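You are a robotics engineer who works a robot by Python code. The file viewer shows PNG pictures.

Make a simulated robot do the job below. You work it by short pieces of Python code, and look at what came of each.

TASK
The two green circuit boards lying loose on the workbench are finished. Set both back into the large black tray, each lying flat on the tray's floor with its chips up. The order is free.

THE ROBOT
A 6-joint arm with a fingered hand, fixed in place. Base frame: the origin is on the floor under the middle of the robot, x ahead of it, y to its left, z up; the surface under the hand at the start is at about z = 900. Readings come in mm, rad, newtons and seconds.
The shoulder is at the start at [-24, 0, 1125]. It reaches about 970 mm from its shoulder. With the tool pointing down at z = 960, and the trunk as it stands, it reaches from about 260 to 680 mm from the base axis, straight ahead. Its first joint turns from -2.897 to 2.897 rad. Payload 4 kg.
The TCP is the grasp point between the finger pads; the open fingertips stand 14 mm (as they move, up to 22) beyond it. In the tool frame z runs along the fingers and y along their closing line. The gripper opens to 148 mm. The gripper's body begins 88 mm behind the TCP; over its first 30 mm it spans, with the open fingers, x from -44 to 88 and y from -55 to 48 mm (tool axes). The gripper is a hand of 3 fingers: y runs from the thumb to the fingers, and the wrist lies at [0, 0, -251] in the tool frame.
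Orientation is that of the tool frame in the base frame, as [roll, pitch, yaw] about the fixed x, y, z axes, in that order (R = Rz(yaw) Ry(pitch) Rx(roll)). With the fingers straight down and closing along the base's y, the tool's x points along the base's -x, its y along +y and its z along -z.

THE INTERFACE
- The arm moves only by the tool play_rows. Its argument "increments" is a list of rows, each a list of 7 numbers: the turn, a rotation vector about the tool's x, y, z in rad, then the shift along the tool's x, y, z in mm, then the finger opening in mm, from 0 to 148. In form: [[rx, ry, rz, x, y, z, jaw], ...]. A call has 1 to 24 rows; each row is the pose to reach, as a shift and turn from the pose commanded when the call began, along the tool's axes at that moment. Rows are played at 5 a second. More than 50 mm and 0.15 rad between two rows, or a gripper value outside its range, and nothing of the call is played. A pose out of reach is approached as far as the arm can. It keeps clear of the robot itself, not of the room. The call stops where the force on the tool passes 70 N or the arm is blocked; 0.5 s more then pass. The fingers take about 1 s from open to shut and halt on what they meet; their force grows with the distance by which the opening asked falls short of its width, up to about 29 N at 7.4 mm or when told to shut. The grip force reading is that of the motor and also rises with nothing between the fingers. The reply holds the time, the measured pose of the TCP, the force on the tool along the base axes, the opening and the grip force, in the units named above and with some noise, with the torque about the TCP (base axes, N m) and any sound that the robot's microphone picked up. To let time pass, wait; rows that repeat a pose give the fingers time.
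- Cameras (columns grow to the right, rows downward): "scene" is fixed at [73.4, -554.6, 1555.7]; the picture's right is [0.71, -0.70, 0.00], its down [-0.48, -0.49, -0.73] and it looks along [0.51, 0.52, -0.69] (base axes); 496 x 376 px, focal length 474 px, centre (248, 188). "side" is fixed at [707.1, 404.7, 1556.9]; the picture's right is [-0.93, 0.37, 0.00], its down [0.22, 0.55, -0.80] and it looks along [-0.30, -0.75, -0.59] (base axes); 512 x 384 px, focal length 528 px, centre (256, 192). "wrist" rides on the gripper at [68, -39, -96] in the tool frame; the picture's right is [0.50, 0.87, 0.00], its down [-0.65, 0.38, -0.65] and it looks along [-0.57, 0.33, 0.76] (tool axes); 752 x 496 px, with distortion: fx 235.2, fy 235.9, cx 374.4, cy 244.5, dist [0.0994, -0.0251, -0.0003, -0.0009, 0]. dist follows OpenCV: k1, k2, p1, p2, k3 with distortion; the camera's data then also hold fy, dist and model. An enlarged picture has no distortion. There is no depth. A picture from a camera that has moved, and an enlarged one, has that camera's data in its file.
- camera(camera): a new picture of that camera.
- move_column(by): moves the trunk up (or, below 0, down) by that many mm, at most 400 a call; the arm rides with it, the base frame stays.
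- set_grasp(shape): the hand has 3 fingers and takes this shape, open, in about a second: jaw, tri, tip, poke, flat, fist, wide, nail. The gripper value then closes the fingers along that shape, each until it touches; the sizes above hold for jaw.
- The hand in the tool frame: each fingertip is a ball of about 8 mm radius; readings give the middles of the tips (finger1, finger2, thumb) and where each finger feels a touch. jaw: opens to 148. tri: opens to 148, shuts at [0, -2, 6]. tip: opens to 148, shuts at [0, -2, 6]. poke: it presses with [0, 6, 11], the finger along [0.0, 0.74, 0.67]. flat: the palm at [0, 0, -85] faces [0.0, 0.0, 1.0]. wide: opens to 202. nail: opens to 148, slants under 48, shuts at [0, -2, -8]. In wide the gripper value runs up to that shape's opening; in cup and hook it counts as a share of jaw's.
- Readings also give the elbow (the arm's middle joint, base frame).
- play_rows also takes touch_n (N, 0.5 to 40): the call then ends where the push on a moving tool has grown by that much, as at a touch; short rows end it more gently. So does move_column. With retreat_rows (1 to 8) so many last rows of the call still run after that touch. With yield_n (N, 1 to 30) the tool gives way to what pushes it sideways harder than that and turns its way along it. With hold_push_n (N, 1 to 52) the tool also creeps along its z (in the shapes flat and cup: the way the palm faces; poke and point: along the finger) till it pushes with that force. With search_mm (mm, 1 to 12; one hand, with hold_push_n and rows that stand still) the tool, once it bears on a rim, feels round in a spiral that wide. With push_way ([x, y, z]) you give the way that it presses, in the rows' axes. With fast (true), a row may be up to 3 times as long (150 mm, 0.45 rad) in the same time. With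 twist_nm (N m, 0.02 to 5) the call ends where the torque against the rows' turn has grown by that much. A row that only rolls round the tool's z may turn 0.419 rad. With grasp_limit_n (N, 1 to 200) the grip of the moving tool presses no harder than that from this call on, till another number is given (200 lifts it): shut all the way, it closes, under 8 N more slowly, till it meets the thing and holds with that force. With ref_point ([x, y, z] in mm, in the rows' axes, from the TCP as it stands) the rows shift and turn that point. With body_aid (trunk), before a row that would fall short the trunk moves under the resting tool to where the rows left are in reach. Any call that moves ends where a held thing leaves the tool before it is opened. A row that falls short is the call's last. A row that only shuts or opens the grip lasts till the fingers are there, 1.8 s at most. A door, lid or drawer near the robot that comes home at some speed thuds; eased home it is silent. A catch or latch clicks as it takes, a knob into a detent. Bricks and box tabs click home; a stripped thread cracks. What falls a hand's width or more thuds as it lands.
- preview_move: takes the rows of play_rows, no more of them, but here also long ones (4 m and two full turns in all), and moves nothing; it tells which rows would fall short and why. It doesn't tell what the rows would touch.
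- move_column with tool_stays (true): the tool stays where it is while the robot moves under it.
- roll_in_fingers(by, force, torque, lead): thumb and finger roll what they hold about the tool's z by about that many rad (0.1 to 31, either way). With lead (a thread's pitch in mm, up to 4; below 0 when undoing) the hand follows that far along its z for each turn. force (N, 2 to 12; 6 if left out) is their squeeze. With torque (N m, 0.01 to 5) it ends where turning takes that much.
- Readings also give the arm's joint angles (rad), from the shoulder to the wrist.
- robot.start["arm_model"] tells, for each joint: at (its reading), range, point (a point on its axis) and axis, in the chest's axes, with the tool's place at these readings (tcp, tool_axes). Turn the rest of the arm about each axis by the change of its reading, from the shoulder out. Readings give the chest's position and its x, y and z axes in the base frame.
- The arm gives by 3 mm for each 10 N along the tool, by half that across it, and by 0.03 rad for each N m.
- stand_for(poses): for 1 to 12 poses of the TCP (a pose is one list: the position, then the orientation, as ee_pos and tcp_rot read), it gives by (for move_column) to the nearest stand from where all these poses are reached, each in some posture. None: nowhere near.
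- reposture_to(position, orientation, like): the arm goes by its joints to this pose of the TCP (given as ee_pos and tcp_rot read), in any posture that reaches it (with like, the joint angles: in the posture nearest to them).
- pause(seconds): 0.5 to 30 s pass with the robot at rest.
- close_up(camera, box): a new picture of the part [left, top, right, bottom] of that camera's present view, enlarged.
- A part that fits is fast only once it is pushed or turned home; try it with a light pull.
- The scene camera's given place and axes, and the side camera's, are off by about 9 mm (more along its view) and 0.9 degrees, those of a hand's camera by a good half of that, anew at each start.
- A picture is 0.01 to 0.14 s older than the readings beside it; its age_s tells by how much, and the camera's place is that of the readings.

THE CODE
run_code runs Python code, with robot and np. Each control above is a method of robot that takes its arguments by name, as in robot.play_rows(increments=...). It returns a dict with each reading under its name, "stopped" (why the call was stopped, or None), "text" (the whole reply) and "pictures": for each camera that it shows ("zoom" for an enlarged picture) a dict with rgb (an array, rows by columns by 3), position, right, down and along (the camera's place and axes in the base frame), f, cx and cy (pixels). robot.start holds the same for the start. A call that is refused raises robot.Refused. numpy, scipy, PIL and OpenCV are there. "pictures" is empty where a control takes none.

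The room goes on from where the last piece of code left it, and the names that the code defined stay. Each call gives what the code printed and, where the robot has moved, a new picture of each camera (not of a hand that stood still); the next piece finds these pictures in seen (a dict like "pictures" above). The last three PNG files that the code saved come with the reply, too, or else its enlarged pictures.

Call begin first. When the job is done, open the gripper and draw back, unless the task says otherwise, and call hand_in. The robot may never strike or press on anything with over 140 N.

Request:
begin()

```text
The code runs in /workdir/runs/start0.
time_s: 0.0
ee_pos: [452.3, 138.8, 1180.7]
tcp_rot: [3.14, 0.001, 3.14]
force: [-0.2, 0.3, 0.5]
torque: [0.01, -0.01, -0.01]
opening: 148.1
gripper_force: 0.1
shape: jaw
fingertips: [[70.6, 41.5, 5.7], [-70.9, 40.8, 5.6], [0.4, -81.1, 6.6]]
joint angles: [-0.312, 0.185, 0.0, 1.477, -0.042, 1.353, -1.251]
elbow: [124.0, 33.2, 1467.6]
trunk travel left (down, up): [-275.0, 42.0]
chest position: [-54.4, -1.3, 1129.7]
chest axes: [[0.9912, -0.0004, -0.1322], [0.0004, 1.0, 0.0], [0.1322, -0.0001, 0.9912]]
at 0 s; pictures: scene, wrist, side
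```

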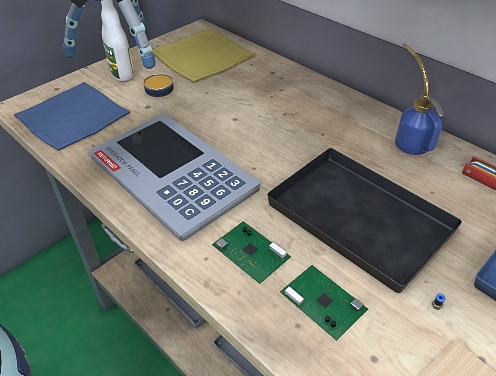

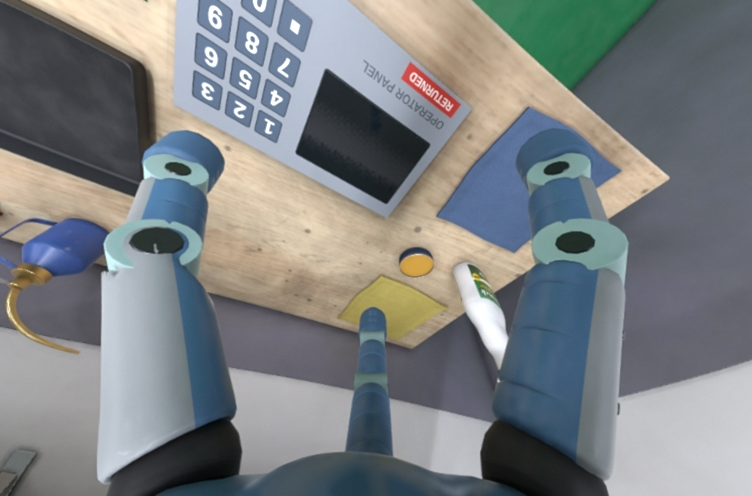

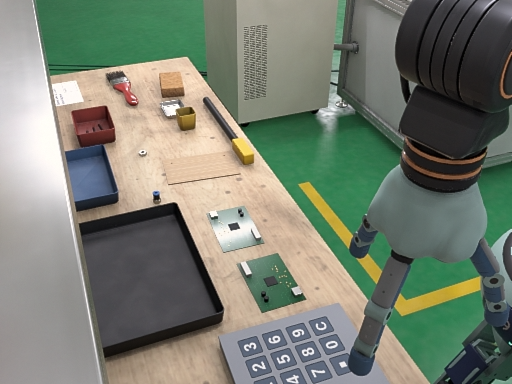

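```python
print(robot.start.keys())
print(robot.start['arm_model'])
for k,v in robot.start['pictures'].items():
    print(k, {a:(b if a!='rgb' else b.shape) for a,b in v.items()})
r1=robot.close_up(camera='scene', box=[200,210,380,346])
r2=robot.close_up(camera='side', box=[185,195,345,315])
print(r1['text'])
print({a:(b if a!='rgb' else b.shape) for a,b in r1['pictures']['zoom'].items()})
```

```text
dict_keys(['stopped', 'text', 'time_s', 'ee_pos', 'tcp_rot', 'force', 'torque', 'opening', 'gripper_force', 'shape', 'fingertips', 'joint angles', 'elbow', 'trunk travel left (down, up)', 'chest position', 'chest axes', 'pictures', 'arm_model'])
{'at': [-0.31154, 0.1857, 0.0, 1.47707, -0.04171, 1.35211, -1.25227], 'range': [[-2.86234, 2.86234], [-1.46608, 2.05949], [0.0, 0.0], [0.03491, 2.56563], [-2.86234, 2.86234], [-2.00713, 2.00713], [-3.00197, 3.00197]], 'point': [[30.0, 0.0, -167.5], [30.0, 0.0, 0.0], [49.7, 6.4, 110.4], [131.4, 32.7, 360.9], [239.5, 67.5, 388.6], [462.3, 139.2, 367.1], [471.6, 139.2, 297.7]], 'axis': [[0.0, 0.0, -1.0], [-0.3066, 0.9518, 0.0], [0.0, 0.0, 0.0], [-0.3066, 0.9518, 0.0], [0.9478, 0.3053, -0.0918], [-0.31, 0.9498, -0.0415], [0.1328, 0.0, -0.9911]], 'slides': [False, False, False, False, False, False, False], 'tcp': [495.6, 139.2, 118.6], 'tool_axes': [[-0.9911, 0.0005, -0.1328], [0.0005, 1.0, 0.0001], [0.1328, 0.0, -0.9911]]}
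scene {'position': array([  73.4, -554.6, 1555.7]), 'right': array([ 0.711 , -0.7032,  0.    ]), 'down': array([-0.4825, -0.4879, -0.7275]), 'along': array([ 0.5115,  0.5173, -0.6861]), 'f': 474.5, 'cx': 248.0, 'cy': 188.0, 'age_s': 0.087, 'rgb': (376, 496, 3)}
wrist {'position': array([ 383.3,  102. , 1278. ]), 'right': array([-0.4992,  0.8665,  0.    ]), 'down': array([0.6548, 0.3773, 0.6548]), 'along': array([ 0.5674,  0.3269, -0.7557]), 'f': 235.2, 'cx': 374.4, 'cy': 244.5, 'fy': 235.9, 'dist': array([ 0.0994, -0.0251, -0.0003, -0.0009,  0.    ]), 'model': 'radial', 'age_s': 0.073, 'rgb': (496, 752, 3)}
side {'position': array([ 707.1,  404.7, 1556.9]), 'right': array([-0.9297,  0.3684,  0.    ]), 'down': array([ 0.2188,  0.5522, -0.8045]), 'along': array([-0.2964, -0.7479, -0.5939]), 'f': 527.5, 'cx': 256.0, 'cy': 192.0, 'age_s': 0.096, 'rgb': (384, 512, 3)}
2.76 times; it has an f, cx and cy of its own
{'position': array([  73.4, -554.6, 1555.7]), 'right': array([ 0.711 , -0.7032,  0.    ]), 'down': array([-0.4825, -0.4879, -0.7275]), 'along': array([ 0.5115,  0.5173, -0.6861]), 'f': 1307.4, 'cx': 132.3, 'cy': -60.0, 'age_s': 0.087, 'rgb': (376, 496, 3)}
at 0 s; pictures: 002_zoom.png, 003_zoom.png
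```

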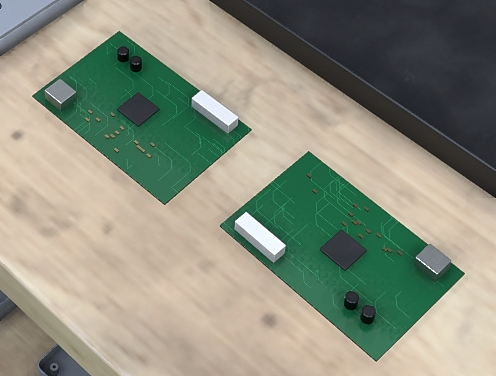

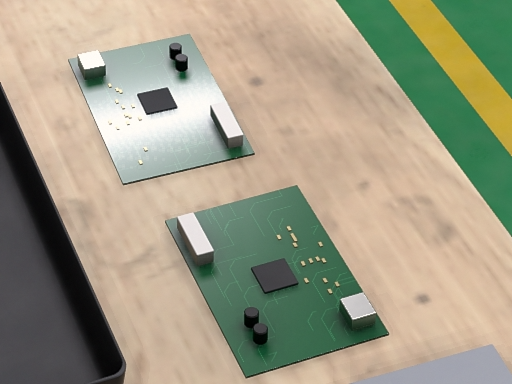

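```python
import cv2
from PIL import Image
from scipy.spatial.transform import Rotation as Rot
def ray(cam,u,v):
    if 'dist' in cam and cam.get('dist') is not None and np.any(cam['dist']):
        K=np.array([[cam['f'],0,cam['cx']],[0,cam.get('fy',cam['f']),cam['cy']],[0,0,1]])
        p=cv2.undistortPoints(np.array([[[u,v]]],float),K,np.array(cam['dist'],float))[0,0]
        x,y=p
    else:
        x=(u-cam['cx'])/cam['f']; y=(v-cam['cy'])/cam.get('fy',cam['f'])
    d=x*np.array(cam['right'])+y*np.array(cam['down'])+np.array(cam['along'])
    return np.array(cam['position'],float), d/np.linalg.norm(d)
def onz(cam,u,v,z=900):
    o,d=ray(cam,u,v); return o+d*(z-o[2])/d[2]
def tri(obs):
    A=np.zeros((3,3));b=np.zeros(3)
    for c,u,v in obs:
        o,d=ray(c,u,v);M=np.eye(3)-np.outer(d,d);A+=M;b+=M@o
    p=np.linalg.solve(A,b)
    res=[np.linalg.norm(np.cross(p-ray(c,u,v)[0],ray(c,u,v)[1])) for c,u,v in obs]
    return p,res
def proj(cam,P):
    q=np.array(P,float)-np.array(cam['position'])
    x=q@cam['right']/(q@cam['along']);y=q@cam['down']/(q@cam['along'])
    if 'dist' in cam and cam.get('dist') is not None:
        k1,k2,p1,p2,k3=cam['dist'];r2=x*x+y*y;s=1+k1*r2+k2*r2*r2+k3*r2**3
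        x,y=x*s+2*p1*x*y+p2*(r2+2*x*x),y*s+p1*(r2+2*y*y)+2*p2*x*y
    return np.array([cam['cx']+cam['f']*x,cam['cy']+cam.get('fy',cam['f'])*y])
np.set_printoptions(precision=2,suppress=True)
z1=r1['pictures']['zoom'];z2=r2['pictures']['zoom']
A1=[(33,96),(120,31),(252,129),(166,204)];A2=[(389,334),(247,376),(165,221),(297,185)]
B1=[(220,226),(308,151),(465,273),(377,360)];B2=[(254,153),(124,183),(68,59),(190,34)]
for a,b in list(zip(A1,A2))+list(zip(B1,B2)):
    print(onz(z1,*a),onz(z2,*b),tri([(z1,*a),(z2,*b)]))
sc=robot.start['pictures']['scene'];sd=robot.start['pictures']['side']
for p in [(267,195),(330,148),(462,220),(400,288)]:
    print(onz(sc,*p,z=925))
for p in [(224,312),(176,203)]:
    print(onz(sd,*p,z=925))
r3=robot.close_up(camera='scene', box=[255,135,475,302])
```

```text
[ 412.68 -119.82  900.  ] [ 411.47 -115.68  900.  ] (array([ 412.08, -117.93,  898.41]), [np.float64(1.647755656064006), np.float64(1.6477556560638436)])
[ 492.79 -118.54  900.  ] [ 489.74 -116.86  900.  ] (array([ 491.11, -117.89,  900.16]), [np.float64(1.715193890327054), np.float64(1.715193890327051)])
[ 493.41 -237.73  900.  ] [ 490.32 -235.63  900.  ] (array([ 491.63, -237.01,  900.04]), [np.float64(1.8039876972589417), np.float64(1.8039876972590443)])
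[ 413.76 -239.22  900.  ] [ 410.89 -235.33  900.  ] (array([ 412.18, -237.76,  899.14]), [np.float64(2.2427921773898456), np.float64(2.2427921773898816)])
[ 425.32 -272.69  900.  ] [ 423.28 -269.3   900.  ] (array([ 424.17, -271.52,  899.12]), [np.float64(1.7522248857490503), np.float64(1.752224885749107)])
[ 505.23 -273.84  900.  ] [ 501.51 -273.02  900.  ] (array([ 502.98, -273.53,  900.88]), [np.float64(1.6963102232346428), np.float64(1.6963102232345921)])
[ 501.96 -393.51  900.  ] [ 497.6  -392.27  900.  ] (array([ 499.24, -392.93,  901.06]), [np.float64(1.9956138360280191), np.float64(1.9956138360280875)])
[ 422.4  -391.39  900.  ] [ 418.27 -388.01  900.  ] (array([ 419.98, -390.23,  900.02]), [np.float64(2.5397115953941447), np.float64(2.5397115953943508)])
[ 555.68 -118.39  925.  ]
[ 754.85 -113.55  925.  ]
[ 759.4  -411.11  925.  ]
[ 552.44 -412.43  925.  ]
[ 552.38 -119.61  925.  ]
[ 551.02 -415.09  925.  ]
at 0 s; pictures: 004_zoom.png
```

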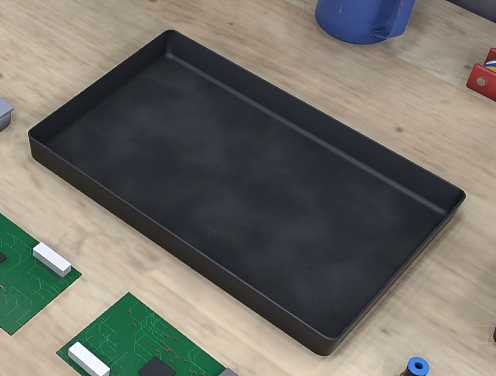

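```python
def show(r,keys=('stopped','ee_pos','tcp_rot','force','opening','gripper_force','fingertips')):
    print({k:r.get(k) for k in keys})
for sh in ['jaw','tip','nail']:
    r=robot.set_grasp(shape=sh)
    print(sh)
    for o in [100,80,48,30,20,10,0]:
        r=robot.play_rows(increments=[[0,0,0,0,0,0,o]]*2)
        print(o,r['opening'],r['gripper_force'],r['fingertips'])
r=robot.play_rows(increments=[[0,0,0,0,0,0,25]]*2)
print(r['text'])
```

```text
jaw
100 99.5 0.0 [[50.1, 29.1, 6.5], [-49.8, 29.3, 6.1], [0.2, -58.0, 6.6]]
80 79.6 0.0 [[40.8, 23.9, 5.7], [-41.2, 23.5, 5.3], [-0.2, -47.6, 5.3]]
48 46.5 0.0 [[27.8, 16.0, 6.3], [-27.1, 16.5, 5.6], [-0.3, -31.7, 5.1]]
30 27.2 0.0 [[12.3, 6.8, 2.4], [-11.5, 7.0, 1.8], [-0.9, -16.8, 4.1]]
20 20.3 0.1 [[15.7, 9.1, 5.9], [-14.7, 8.9, 6.1], [0.5, -18.5, 5.8]]
10 9.5 0.1 [[7.2, 4.1, 4.1], [-7.1, 3.8, 3.8], [-0.6, -9.0, 3.7]]
0 0.1 28.7 [[4.8, 3.8, 5.5], [-4.5, 3.6, 5.3], [0.1, -4.1, 4.7]]
tip
100 97.3 0.1 [[49.9, 28.4, 6.5], [-50.9, 29.0, 6.4], [0.0, -58.6, 6.1]]
80 79.6 0.2 [[40.4, 24.2, 4.9], [-40.4, 24.3, 4.9], [-0.9, -48.2, 5.4]]
48 46.4 0.1 [[26.2, 14.7, 4.9], [-26.3, 15.1, 4.8], [-0.4, -31.3, 5.2]]
30 32.2 0.0 [[20.1, 11.9, 5.1], [-19.8, 11.6, 5.4], [-0.2, -24.1, 6.1]]
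20 20.6 0.1 [[15.1, 8.0, 5.6], [-14.9, 8.3, 4.9], [-0.5, -16.5, 4.5]]
10 11.0 0.1 [[8.9, 4.6, 5.1], [-9.4, 4.6, 5.2], [0.0, -11.5, 4.7]]
0 0.1 29.1 [[5.1, 2.6, 5.7], [-4.7, 3.3, 5.9], [-0.4, -5.8, 5.0]]
nail
100 99.1 0.0 [[49.6, 29.2, 6.2], [-49.8, 29.2, 6.3], [0.7, -58.3, 6.4]]
80 80.0 0.1 [[41.2, 23.5, 5.8], [-41.0, 23.3, 5.8], [0.4, -48.1, 5.8]]
48 48.6 0.0 [[27.7, 16.2, -8.1], [-28.2, 16.1, -7.4], [0.1, -32.8, -8.3]]
30 27.8 0.2 [[19.1, 10.7, -7.6], [-18.7, 10.6, -7.7], [-0.2, -22.3, -7.5]]
20 19.5 0.0 [[14.8, 9.5, -9.2], [-15.0, 9.6, -8.8], [-0.6, -18.1, -9.3]]
10 9.1 0.2 [[10.8, 6.3, -7.9], [-11.4, 5.8, -8.5], [-0.4, -12.4, -7.3]]
0 0.3 28.4 [[5.2, 3.4, -8.5], [-5.3, 3.8, -9.1], [0.3, -4.9, -9.2]]
time_s: 32.5
ee_pos: [452.2, 139.0, 1180.7]
tcp_rot: [3.14, 0.001, 3.141]
force: [0.4, 0.3, 0.1]
mean force: [-0.16, -0.04, -0.06]
torque: [0.02, 0.02, -0.01]
opening: 24.3
gripper_force: 0.0
shape: nail
fingertips: [[18.8, 9.7, -7.6], [-19.1, 10.3, -8.1], [0.2, -21.6, -7.9]]
joint angles: [-0.312, 0.185, 0.0, 1.477, -0.042, 1.353, -1.251]
elbow: [124.0, 33.2, 1467.6]
joints allow a turn about the tool's z of: [4.189, -1.745]
trunk travel left (down, up): [-275.0, 42.0]
chest position: [-54.4, -1.3, 1129.7]
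chest axes: [[0.9912, 0.0, -0.1322], [0.0, 1.0, 0.0], [0.1322, 0.0, 0.9912]]
at 33 s; pictures: scene, wrist, side
```

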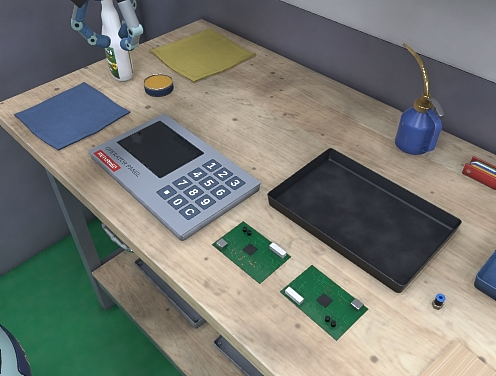

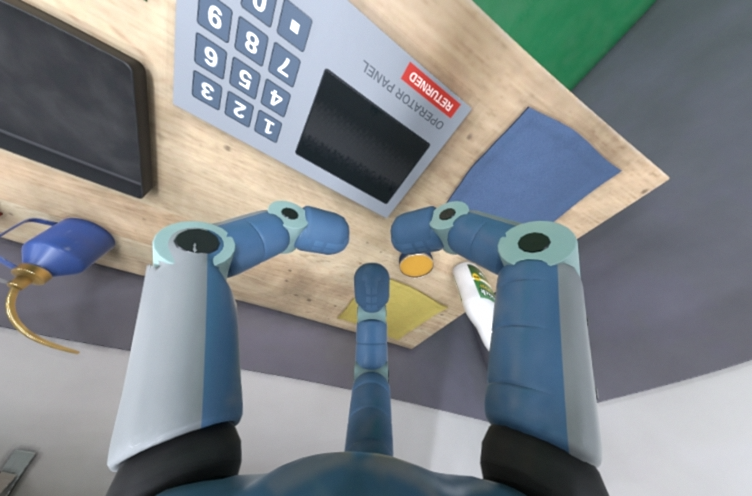

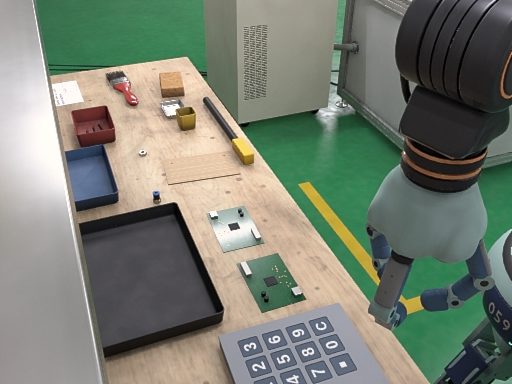

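```python
za=robot.close_up(camera='scene', box=[208,218,296,285])['pictures']['zoom']
zb=robot.close_up(camera='scene', box=[275,262,375,340])['pictures']['zoom']
zc=robot.close_up(camera='side', box=[228,248,316,314])['pictures']['zoom']
for P in ([484,-212,915],[430,-295,915],[640,-220,920],[640,-370,920],[580,-300,920],[700,-370,920]):
    print(P, robot.stand_for(poses=[P+[np.pi,0,np.pi]])['text'])
```

```text
[484, -212, 915] by: 0.0
[430, -295, 915] by: 0.0
[640, -220, 920] by: None
[640, -370, 920] by: None
[580, -300, 920] by: 0.0
[700, -370, 920] by: None
at 33 s; pictures: scene, wrist, side, 031_zoom.png, 032_zoom.png, 033_zoom.png
```

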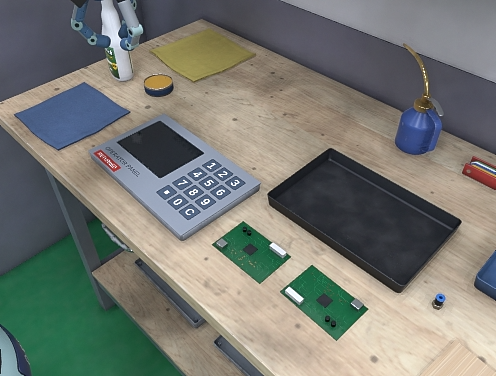

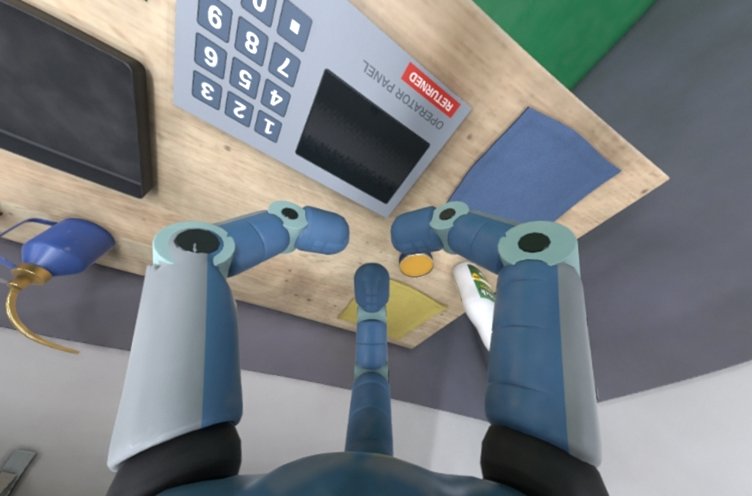

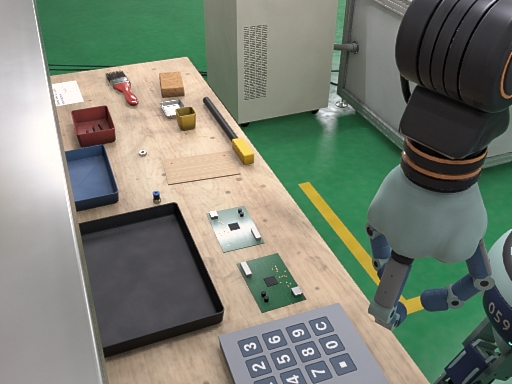

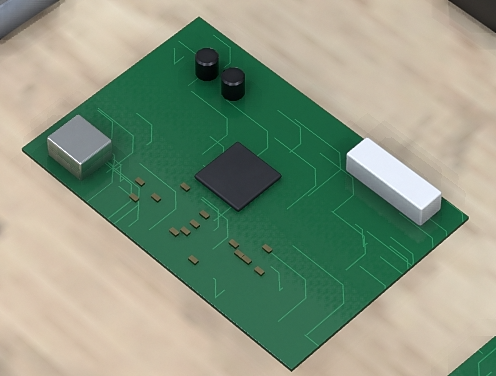

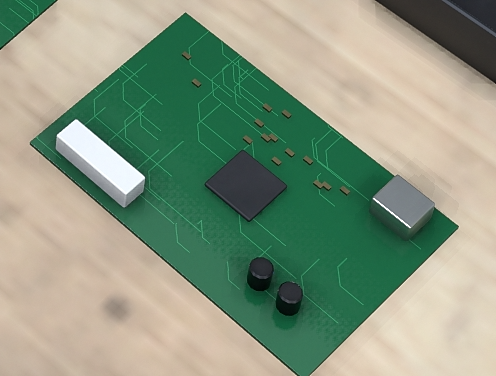

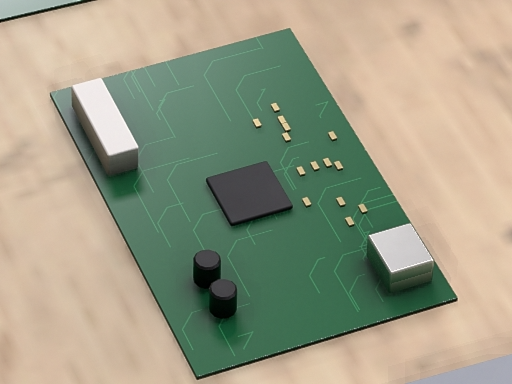

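```python
def height(cam,top,bot,zb=901.6):
    B=onz(cam,*bot,z=zb)
    hs=np.linspace(0,20,201)
    e=[np.linalg.norm(proj(cam,B+[0,0,h])-top) for h in hs]
    return B,hs[np.argmin(e)],min(e)
print('A conn',height(za,(419,209),(419,226)),height(za,(347,153),(348,169)),height(za,(441,193),(440,211)))
print('B conn',height(zb,(126,191),(126,208)),height(zb,(56,135),(57,153)))
print('A side',height(zc,(109,155),(112,175)),height(zc,(137,148),(138,168)))
print('A sock',height(za,(78,162),(80,179)),height(zc,(394,271),(393,292)))
for nm,cam,pts in [('A',za,[(347,153),(367,137),(441,193),(419,209)]),('A2',zc,[(72,85),(100,78),(137,148),(109,155)]),('B',zb,[(56,135),(77,119),(146,176),(126,191)])]:
    print(nm,[onz(cam,*p,z=911.6)[:2] for p in pts])
print([onz(za,*p,z=901.6)[:2] for p in [(22,148),(198,16),(469,216),(292,369)]])
print([onz(zc,*p,z=901.6)[:2] for p in [(457,297),(197,376),(50,93),(290,28)]])
for z in (915,960):
  for y in (-150,-220,-290,-360):
    print(z,y,[(x,robot.stand_for(poses=[[x,y,z,np.pi,0,np.pi]])['text'][4:]) for x in (570,590,610,630,650)])
```

```text
A conn (array([ 478.51, -230.  ,  901.6 ]), np.float64(8.3), np.float64(1.1333023899426689)) (array([ 479.37, -198.97,  901.6 ]), np.float64(7.800000000000001), np.float64(1.5648649220562656)) (array([ 487.51, -230.64,  901.6 ]), np.float64(8.8), np.float64(0.3626997352430124))
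B conn (array([ 428.39, -312.66,  901.6 ]), np.float64(9.8), np.float64(2.087883235411717)) (array([ 428.11, -282.26,  901.6 ]), np.float64(10.3), np.float64(2.503757264920846))
A side (array([ 485.45, -195.24,  901.6 ]), np.float64(8.200000000000001), np.float64(2.8373394296393553)) (array([ 477.3 , -195.08,  901.6 ]), np.float64(8.200000000000001), np.float64(0.985509537646683))
A sock (array([ 416.49, -142.47,  901.6 ]), np.float64(8.3), np.float64(0.7708696999365041)) (array([ 427.88, -123.4 ,  901.6 ]), np.float64(8.6), np.float64(0.5222091501284146))
A [array([ 477.61, -199.77]), array([ 486.8 , -199.72]), array([ 486.63, -231.1 ]), array([ 477.18, -230.54])]
A2 [array([ 486.74, -225.26]), array([ 477.88, -224.97]), array([ 478.15, -193.58]), array([ 486.78, -193.93])]
B [array([ 427.73, -281.43]), array([ 437.5 , -282.12]), array([ 436.88, -313.02]), array([ 427.84, -312.15])]
[array([ 411.9 , -120.18]), array([ 491.46, -118.7 ]), array([ 492.45, -238.29]), array([ 412.53, -239.47])]
[array([ 411.89, -115.06]), array([ 490.85, -115.54]), array([ 490.73, -234.23]), array([ 411.56, -233.76])]
915 -150 [(570, '0.0'), (590, '0.0'), (610, '0.0'), (630, '0.0'), (650, 'None')]
915 -220 [(570, '0.0'), (590, '0.0'), (610, '0.0'), (630, 'None'), (650, 'None')]
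915 -290 [(570, '0.0'), (590, '0.0'), (610, 'None'), (630, 'None'), (650, 'None')]
915 -360 [(570, 'None'), (590, 'None'), (610, 'None'), (630, 'None'), (650, 'None')]
960 -150 [(570, '0.0'), (590, '0.0'), (610, '0.0'), (630, '0.0'), (650, 'None')]
960 -220 [(570, '0.0'), (590, '0.0'), (610, '0.0'), (630, 'None'), (650, 'None')]
960 -290 [(570, '0.0'), (590, '0.0'), (610, 'None'), (630, 'None'), (650, 'None')]
960 -360 [(570, 'None'), (590, 'None'), (610, 'None'), (630, 'None'), (650, 'None')]
at 33 s; pictures: scene, wrist, side
```

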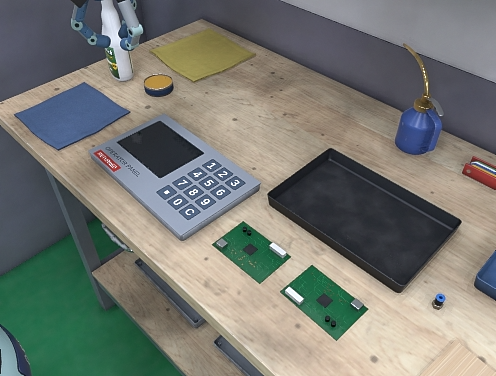

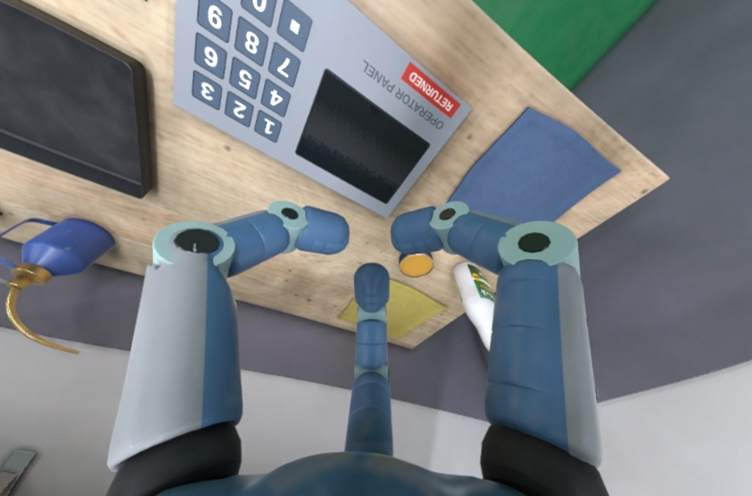

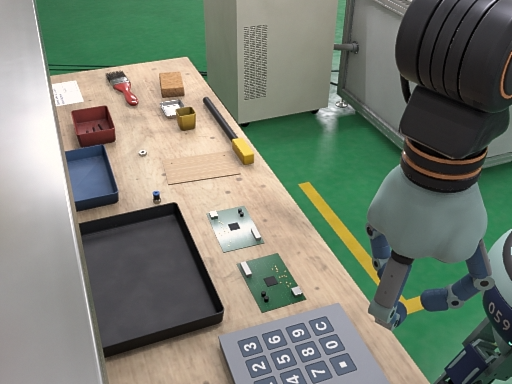

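```python
def Rof(rpy): return Rot.from_euler('xyz',rpy)
def Rdown(yaw): return Rot.from_euler('xyz',[np.pi,0,np.pi+yaw])   # yaw=0 is the start orientation
last=r
def state():
    return np.array(last['ee_pos'],float),Rof(last['tcp_rot'])
def rows_to(P,R,jaw,step=30,astep=0.1,p0=None,R0=None):
    if p0 is None: p0,R0=state()
    d=R0.inv().apply(np.array(P,float)-p0); w=(R0.inv()*R).as_rotvec()
    n=int(max(1,np.ceil(np.linalg.norm(d)/step),np.ceil(np.linalg.norm(w)/astep)))
    return [list(map(float,np.r_[w*i/n,d*i/n,jaw])) for i in range(1,n+1)]
def play(rows,**kw):
    global last
    last=robot.play_rows(increments=rows,**kw); return last
def goto(P,R,jaw,step=30,astep=0.1,**kw):
    while True:
        rows=rows_to(P,R,jaw,step,astep)
        r=play(rows[:24],**kw)
        if r['stopped'] or len(rows)<=24: return r
rows=rows_to([480,-190,1020],Rdown(0),25)
print(robot.preview_move(increments=rows)['text'])
r=goto([480,-190,1060],Rdown(0),25);show(r)
r=goto([480,-200,980],Rdown(0),25,step=20);show(r)
print(r['text'])
```

```text
every row is in reach
fingertips at the last pose, as now bent (base frame): [[462.0, -180.0, 1029.0], [498.0, -180.0, 1029.0], [480.0, -211.0, 1029.0]]
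{'stopped': None, 'ee_pos': [479.5, -190.5, 1062.1], 'tcp_rot': [3.139, 0.001, 3.14], 'force': [-0.3, -0.3, 0.2], 'opening': 24.3, 'gripper_force': 0.0, 'fingertips': [[18.8, 9.7, -7.6], [-19.1, 10.3, -8.1], [0.2, -21.6, -7.9]]}
{'stopped': None, 'ee_pos': [480.9, -199.2, 979.1], 'tcp_rot': [3.14, 0.001, 3.141], 'force': [0.6, -1.2, 0.4], 'opening': 24.3, 'gripper_force': 0.0, 'fingertips': [[18.8, 9.7, -7.6], [-19.1, 10.3, -8.1], [0.2, -21.6, -7.9]]}
time_s: 36.8
ee_pos: [480.9, -199.2, 979.1]
tcp_rot: [3.14, 0.001, 3.141]
force: [0.6, -1.2, 0.4]
torque: [0.0, -0.01, 0.0]
opening: 24.3
gripper_force: 0.0
shape: nail
fingertips: [[18.8, 9.7, -7.6], [-19.1, 10.3, -8.1], [0.2, -21.6, -7.9]]
joint angles: [0.389, 0.489, 0.0, 1.614, 0.065, 0.916, -1.995]
elbow: [208.0, -77.3, 1411.7]
joints allow a turn about the tool's z of: [4.887, -0.873]
trunk travel left (down, up): [-275.0, 42.0]
chest position: [-54.4, -1.2, 1129.7]
chest axes: [[0.9912, 0.0, -0.1322], [0.0, 1.0, -0.0001], [0.1322, 0.0001, 0.9912]]
at 37 s; pictures: scene, wrist, side
```

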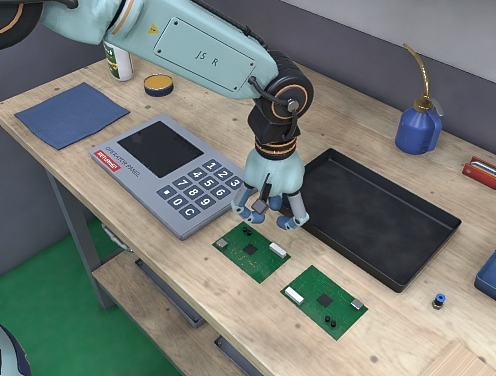

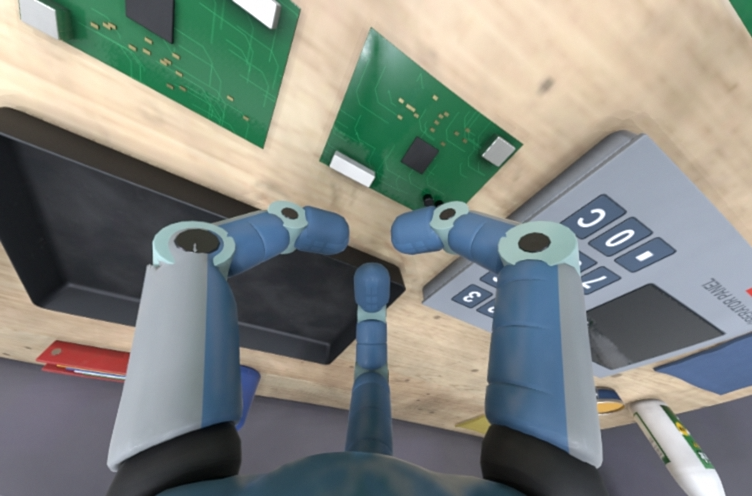

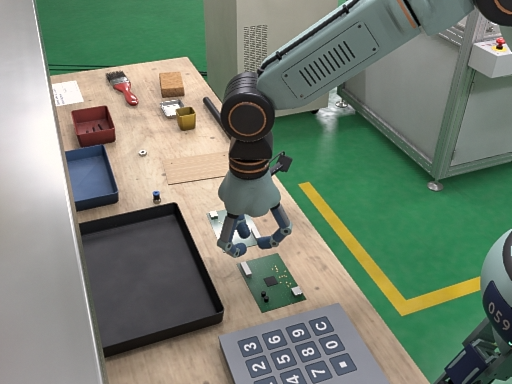

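```python
w0=seen['wrist']
zw=robot.close_up(camera='wrist', box=[290,10,540,230])['pictures']['zoom']
zs=robot.close_up(camera='side', box=[205,200,305,285])['pictures']['zoom']
zt=robot.close_up(camera='wrist', box=[260,180,490,332])['pictures']['zoom']
print({a:(b if a!='rgb' else b.shape) for a,b in zw.items()})
for p in [(371,27),(523,145),(320,160)]: print(onz(w0,*p,z=901.6))
```

```text
{'position': array([ 412.1, -237.1, 1075.1]), 'right': array([-0.5 ,  0.87,  0.  ]), 'down': array([0.66, 0.38, 0.65]), 'along': array([ 0.57,  0.33, -0.76]), 'f': 570.6, 'cx': 283.6, 'cy': 530.6, 'age_s': 0.091, 'rgb': (497, 752, 3)}
[ 412.46 -238.59  901.6 ]
[ 412.19 -118.06  901.6 ]
[ 490.94 -237.66  901.6 ]
at 37 s; pictures: 086_zoom.png, 087_zoom.png, 088_zoom.png
```

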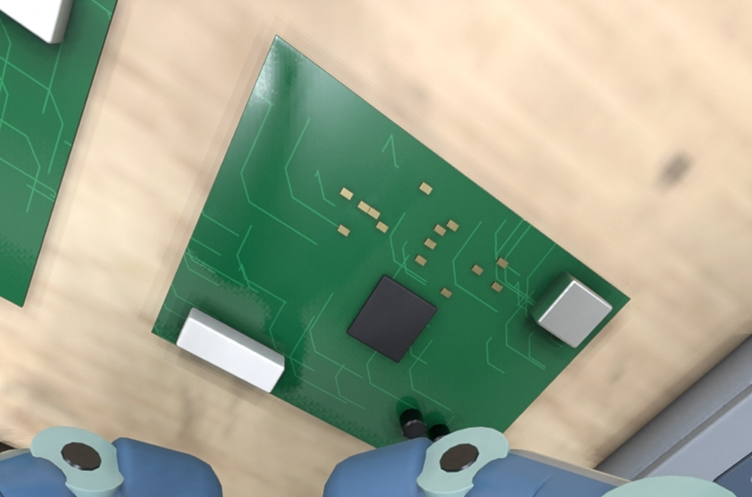

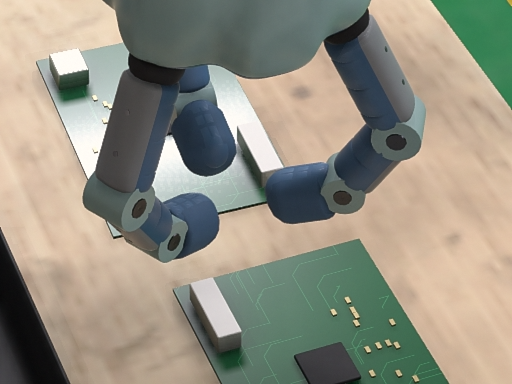

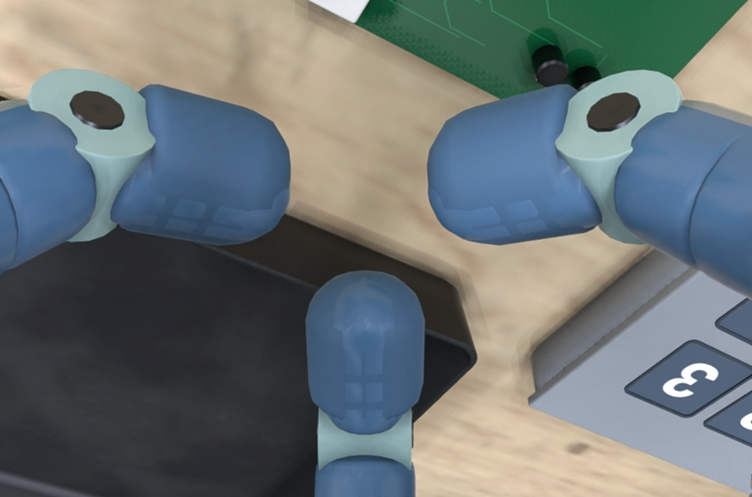

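```python
print('conn top',[onz(zw,*p,z=910.2)[:2] for p in [(187,320),(283,367),(272,392),(177,344)]])
print('corners',[onz(zw,*p,z=901.6)[:2] for p in [(276,35),(630,298),(151,331)]])
print(height(zw,(187,320),(192,308)),height(zw,(283,367),(284,356)))
ims=[zs['rgb']]
for sh in ['tip','jaw']:
    last=robot.set_grasp(shape=sh)
    for o in (28,):
        r=play([[0,0,0,0,0,0,o]]*4); show(r)
    ims.append(robot.close_up(camera='side', box=[205,200,305,285])['pictures']['zoom']['rgb'])
Image.fromarray(np.hstack(ims)).save('cmp.png')
```

```text
conn top [array([ 479.6 , -230.38]), array([ 478.29, -199.1 ]), array([ 487.27, -197.96]), array([ 487.68, -230.09])]
corners [array([ 412.49, -238.63]), array([ 411.58, -118.35]), array([ 491.78, -238.3 ])]
(array([ 479.04, -230.18,  901.6 ]), np.float64(9.8), np.float64(0.9330580024362013)) (array([ 478.37, -198.68,  901.6 ]), np.float64(8.0), np.float64(1.0523109605339065))
{'stopped': None, 'ee_pos': [481.0, -199.2, 978.8], 'tcp_rot': [3.14, 0.001, 3.14], 'force': [-0.2, 0.1, -0.5], 'opening': 26.9, 'gripper_force': 0.1, 'fingertips': [[18.4, 10.8, 5.6], [-18.6, 10.8, 6.1], [-0.1, -21.8, 6.4]]}
{'stopped': None, 'ee_pos': [481.0, -199.2, 978.8], 'tcp_rot': [3.14, 0.001, 3.14], 'force': [-1.0, -0.1, -0.1], 'opening': 26.7, 'gripper_force': 0.1, 'fingertips': [[18.8, 10.9, 6.3], [-18.2, 10.6, 6.8], [0.0, -21.9, 5.9]]}
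at 45 s; pictures: scene, wrist, side, cmp.png
```

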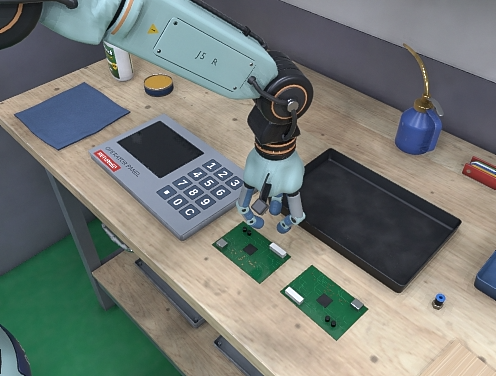

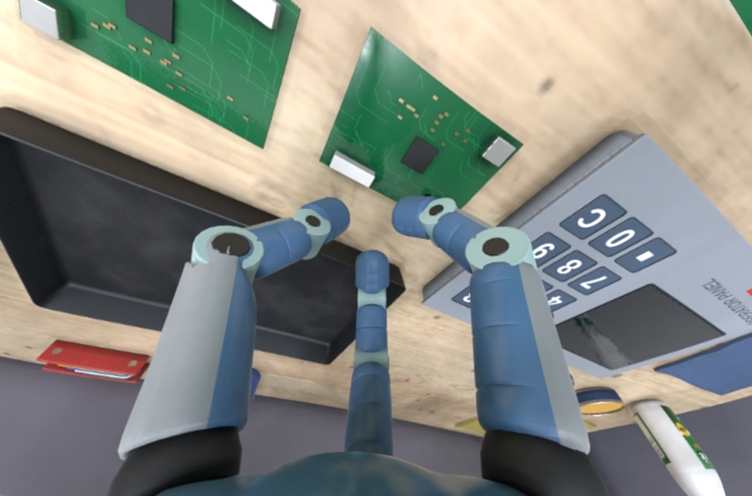

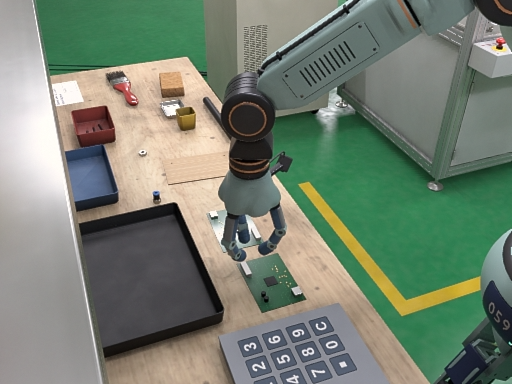

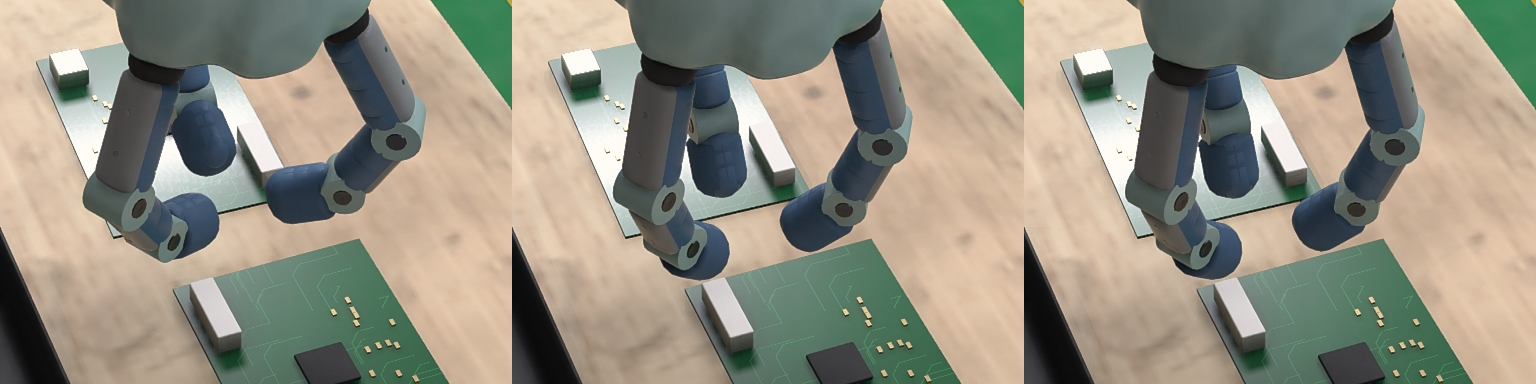

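```python
p,R=state()
def fingerpt(cam,u,v,off):
    o,d=ray(cam,u,v); o=R.inv().apply(o-p); d=R.inv().apply(d)
    e=np.array([0.866,0.5,0]); n=np.array([0.5,-0.866,0])
    t=(off-o@n)/(d@n); q=o+t*d
    return np.array([q@e,q[2]])
wj=seen['wrist']
print('jaw', [fingerpt(wj,*q,off) for q,off in [((436,210),7),((494,247),8),((410,215),0)]])
print('nail', [fingerpt(w0,*q,off) for q,off in [((447,214),7),((534,243),8),((412,235),0)]])
z3=r3['pictures']['zoom']
print(height(z3,(329,340),(328,355),900),height(z3,(29,135),(33,158),900))
zt1=robot.close_up(camera='side', box=[70,190,290,365])['pictures']['zoom']
```

```text
jaw [array([ 35.79, -10.85]), array([ 47.69, -42.18]), array([22.59,  4.53])]
nail [array([ 39.32, -16.66]), array([ 56.73, -45.78]), array([ 21.78, -11.33])]
(array([ 564.12, -412.42,  900.  ]), np.float64(16.7), np.float64(4.375036963710671)) (array([ 557.71, -124.1 ,  900.  ]), np.float64(20.0), np.float64(7.899714952097392))
at 45 s; pictures: 096_zoom.png
```

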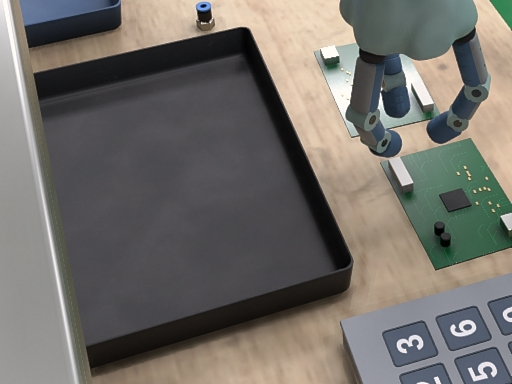

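```python
def height(cam,top,bot,zb=901.6):
    B=onz(cam,*bot,z=zb)
    hs=np.linspace(0,45,451)
    e=[np.linalg.norm(proj(cam,B+[0,0,h])-top) for h in hs]
    return B,hs[np.argmin(e)],min(e)
print(height(zt1,(351,266),(348,290),900))
print(tri([(z3,29,135),(zt1,351,265),(wj,404,287)]))
print(tri([(z3,329,341),(zt1,246,27),(wj,4,108)]))
print(tri([(z3,171,30),(wj,329,363)]))
print(tri([(z3,465,195),(wj,37,306)]))
```

```text
(array([ 555.94, -122.09,  900.  ]), np.float64(25.3), np.float64(4.355757232702102))
(array([ 554.29, -121.15,  927.8 ]), [np.float64(0.279914483236077), np.float64(1.4007084739489768), np.float64(1.1214286670563491)])
(array([ 553.43, -409.49,  920.72]), [np.float64(5.136565732333294), np.float64(8.50470382786812), np.float64(11.974733710660315)])
(array([ 758.63, -113.97,  921.42]), [np.float64(0.8408764036844775), np.float64(0.8408764036845352)])
(array([ 751.49, -413.34,  926.9 ]), [np.float64(1.0375578126074525), np.float64(1.037557812607147)])
at 45 s; pictures: none, as the robot has not moved
```

```python
RA=Rdown(-np.pi/2)
r=goto([487.5,-214.3,975],RA,34,astep=0.12);show(r)
r=goto([487.5,-214.3,940],RA,34,step=10);show(r)
r=play([[0,0,0,0,0,0,34]]*2);show(r)
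print(r['text'])
zw=robot.close_up(camera='wrist', box=[270,130,490,300])['pictures']['zoom']
```

```text
{'stopped': None, 'ee_pos': [488.4, -215.4, 975.7], 'tcp_rot': [-3.138, 0.009, 1.572], 'force': [0.2, 0.4, 0.7], 'opening': 32.1, 'gripper_force': 0.1, 'fingertips': [[20.9, 11.9, 5.5], [-20.3, 13.3, 6.2], [-0.7, -25.0, 5.8]]}
{'stopped': None, 'ee_pos': [486.6, -213.3, 940.0], 'tcp_rot': [3.138, 0.003, 1.577], 'force': [1.3, 0.3, 0.3], 'opening': 32.7, 'gripper_force': 0.0, 'fingertips': [[20.9, 11.9, 5.5], [-20.3, 13.3, 6.2], [-0.7, -25.0, 5.8]]}
{'stopped': None, 'ee_pos': [486.3, -213.6, 940.2], 'tcp_rot': [-3.138, -0.002, 1.577], 'force': [0.1, -0.5, 0.5], 'opening': 32.7, 'gripper_force': 0.2, 'fingertips': [[20.9, 11.9, 5.5], [-20.3, 13.3, 6.2], [-0.7, -25.0, 5.8]]}
time_s: 50.0
ee_pos: [486.3, -213.6, 940.2]
tcp_rot: [-3.138, -0.002, 1.577]
force: [0.1, -0.5, 0.5]
mean force: [0.06, -0.09, 0.07]
torque: [0.0, 0.02, 0.04]
opening: 32.7
gripper_force: 0.2
shape: jaw
fingertips: [[20.9, 11.9, 5.5], [-20.3, 13.3, 6.2], [-0.7, -25.0, 5.8]]
joint angles: [0.405, 0.574, 0.0, 1.59, 0.07, 0.86, -0.454]
elbow: [227.8, -93.6, 1387.7]
joints allow a turn about the tool's z of: [3.316, -2.443]
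trunk travel left (down, up): [-275.0, 42.0]
chest position: [-54.3, -1.4, 1129.7]
chest axes: [[0.9912, 0.0, -0.1323], [0.0, 1.0, 0.0001], [0.1323, -0.0001, 0.9912]]
at 50 s; pictures: scene, wrist, side, 100_zoom.png
```

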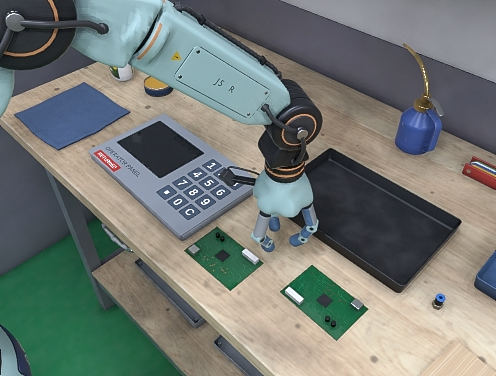

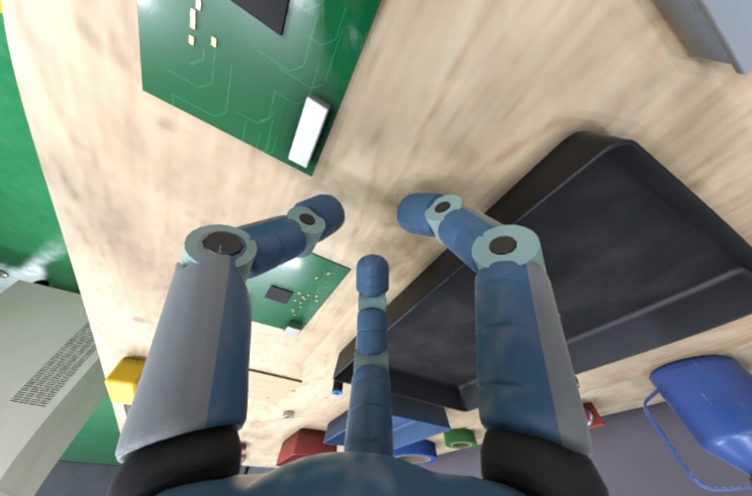

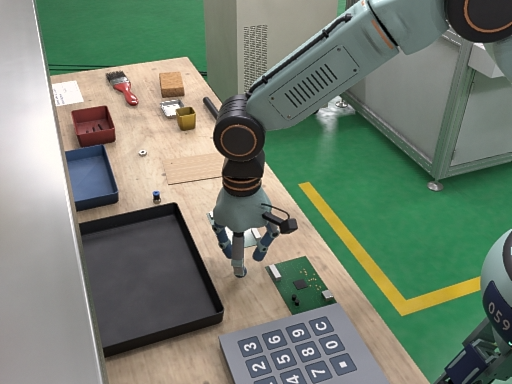

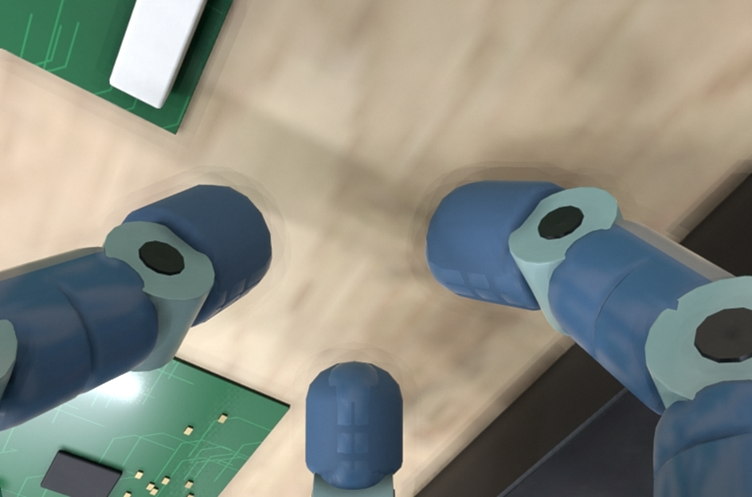

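```python
s1=seen['scene']; w1=seen['wrist']
last=robot.pause(seconds=2)
s2=robot.camera(camera='scene')['pictures']['scene']
print(np.abs(s1['rgb'].astype(int)-s2['rgb']).max(), (np.abs(s1['rgb'].astype(int)-s2['rgb']).max(2)>40).sum())
za=robot.close_up(camera='scene', box=[178,222,274,295])['pictures']['zoom']
zc=robot.close_up(camera='side', box=[255,248,351,320])['pictures']['zoom']
zw=robot.close_up(camera='wrist', box=[120,0,400,185])['pictures']['zoom']
```

```text
140 15
at 52 s; pictures: scene, wrist, side, 104_zoom.png, 105_zoom.png, 106_zoom.png
```

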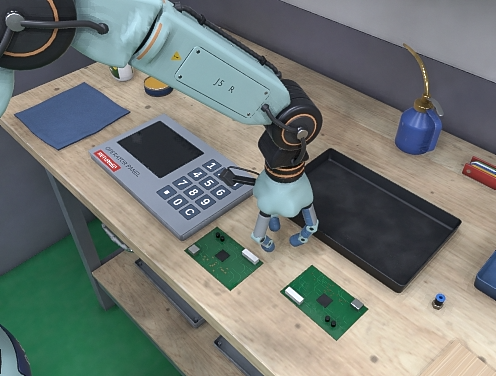

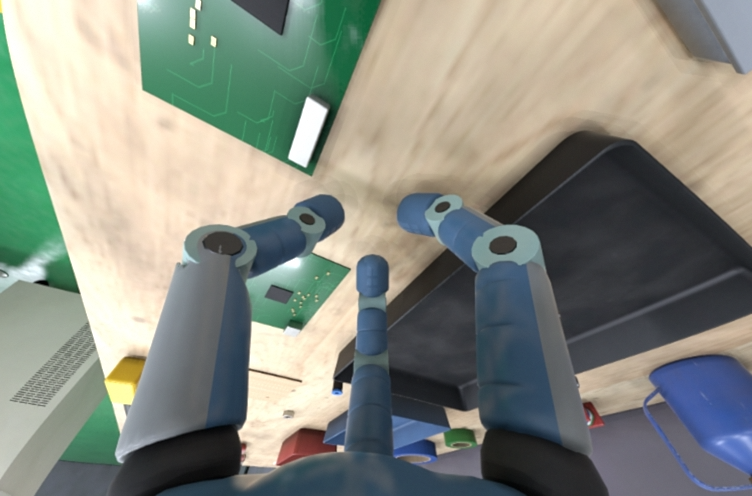

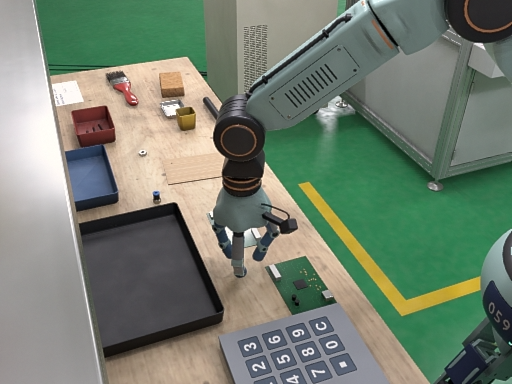

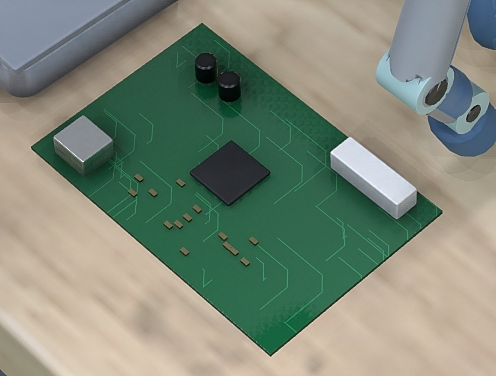

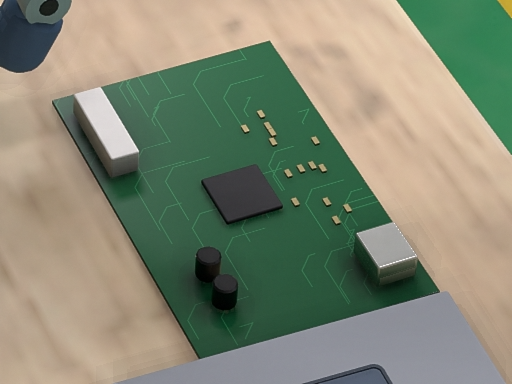

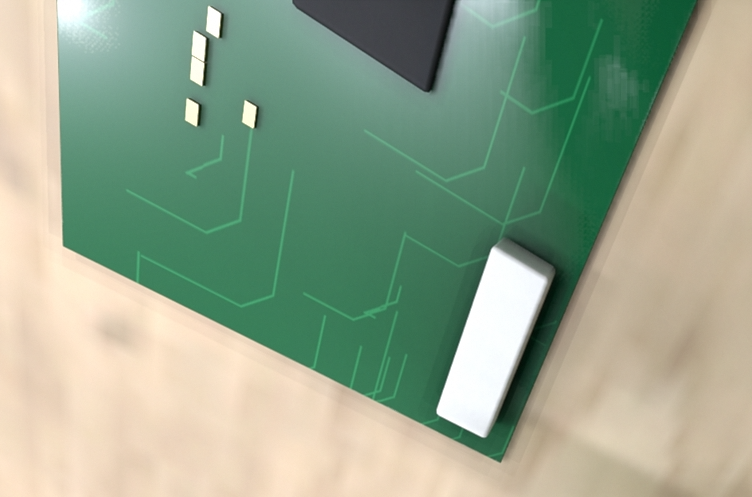

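```python
print([onz(za,*p,z=901.6)[:2] for p in [(31,147),(201,22),(443,211),(271,354)]])
print([onz(zc,*p,z=901.6)[:2] for p in [(52,101),(269,41)]])
print([onz(zw,*p,z=901.6)[:2] for p in [(63,246),(501,461),(696,0),(57,0)]])
print('conn',[onz(zw,*p,z=910.4)[:2] for p in [(497,246),(549,275),(486,438),(436,414)]])
print('conn',[onz(za,*p,z=910.4)[:2] for p in [(331,151),(350,137),(417,187),(397,203)]])
print(height(zw,(497,246),(504,238)),height(zw,(549,275),(555,268)))
```

```text
[array([367.67, -96.19]), array([447.49, -94.33]), array([ 448.23, -214.33]), array([ 368.63, -215.26])]
[array([ 447.32, -209.09]), array([ 368.45, -208.55])]
[array([ 365.59, -219.65]), array([ 445.41, -218.72]), array([ 444.61, -137.88]), array([ 365.07, -184.31])]
conn [array([ 431.77, -179.28]), array([ 440.72, -178.89]), array([ 441.32, -210.99]), array([ 431.55, -211.28])]
conn [array([ 434.54, -174.83]), array([ 443.34, -175.01]), array([ 444.22, -205.91]), array([ 434.76, -205.92])]
(array([ 431.35, -179.84,  901.6 ]), np.float64(6.4), np.float64(1.1722182784663837)) (array([ 440.78, -179.63,  901.6 ]), np.float64(5.9), np.float64(1.1517927989945473))
at 52 s; pictures: none, as the robot has not moved
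```

```python
views=[w0,w1]
def snap():
    global last
    last=robot.pause(seconds=0.5)
    return robot.camera(camera='wrist')['pictures']['wrist']
r=goto([486,-214,990],RA,34)
for P,yaw in [([470,-250,1000],-90),([470,-250,1000],-135),([500,-270,1000],-180),([470,-250,1010],-225),([520,-250,990],-135),([441,-190,975],-90)]:
    r=goto(P,Rdown(np.radians(yaw)),34,astep=0.13)
    if r['stopped']: print(r['text']);break
    views.append(snap()); print(last['ee_pos'],last['tcp_rot'])
```

```text
[471.8, -250.2, 1000.2] [3.139, 0.004, 1.567]
[469.4, -249.8, 999.7] [3.14, 0.006, 0.787]
[500.2, -271.2, 1001.2] [-3.139, -0.002, 0.004]
[470.0, -249.1, 1009.4] [-3.138, 0.001, -0.791]
[520.5, -249.6, 989.8] [-3.141, 0.004, 0.786]
[439.0, -191.4, 974.9] [3.134, 0.002, 1.577]
at 67 s; pictures: scene, wrist, side
```

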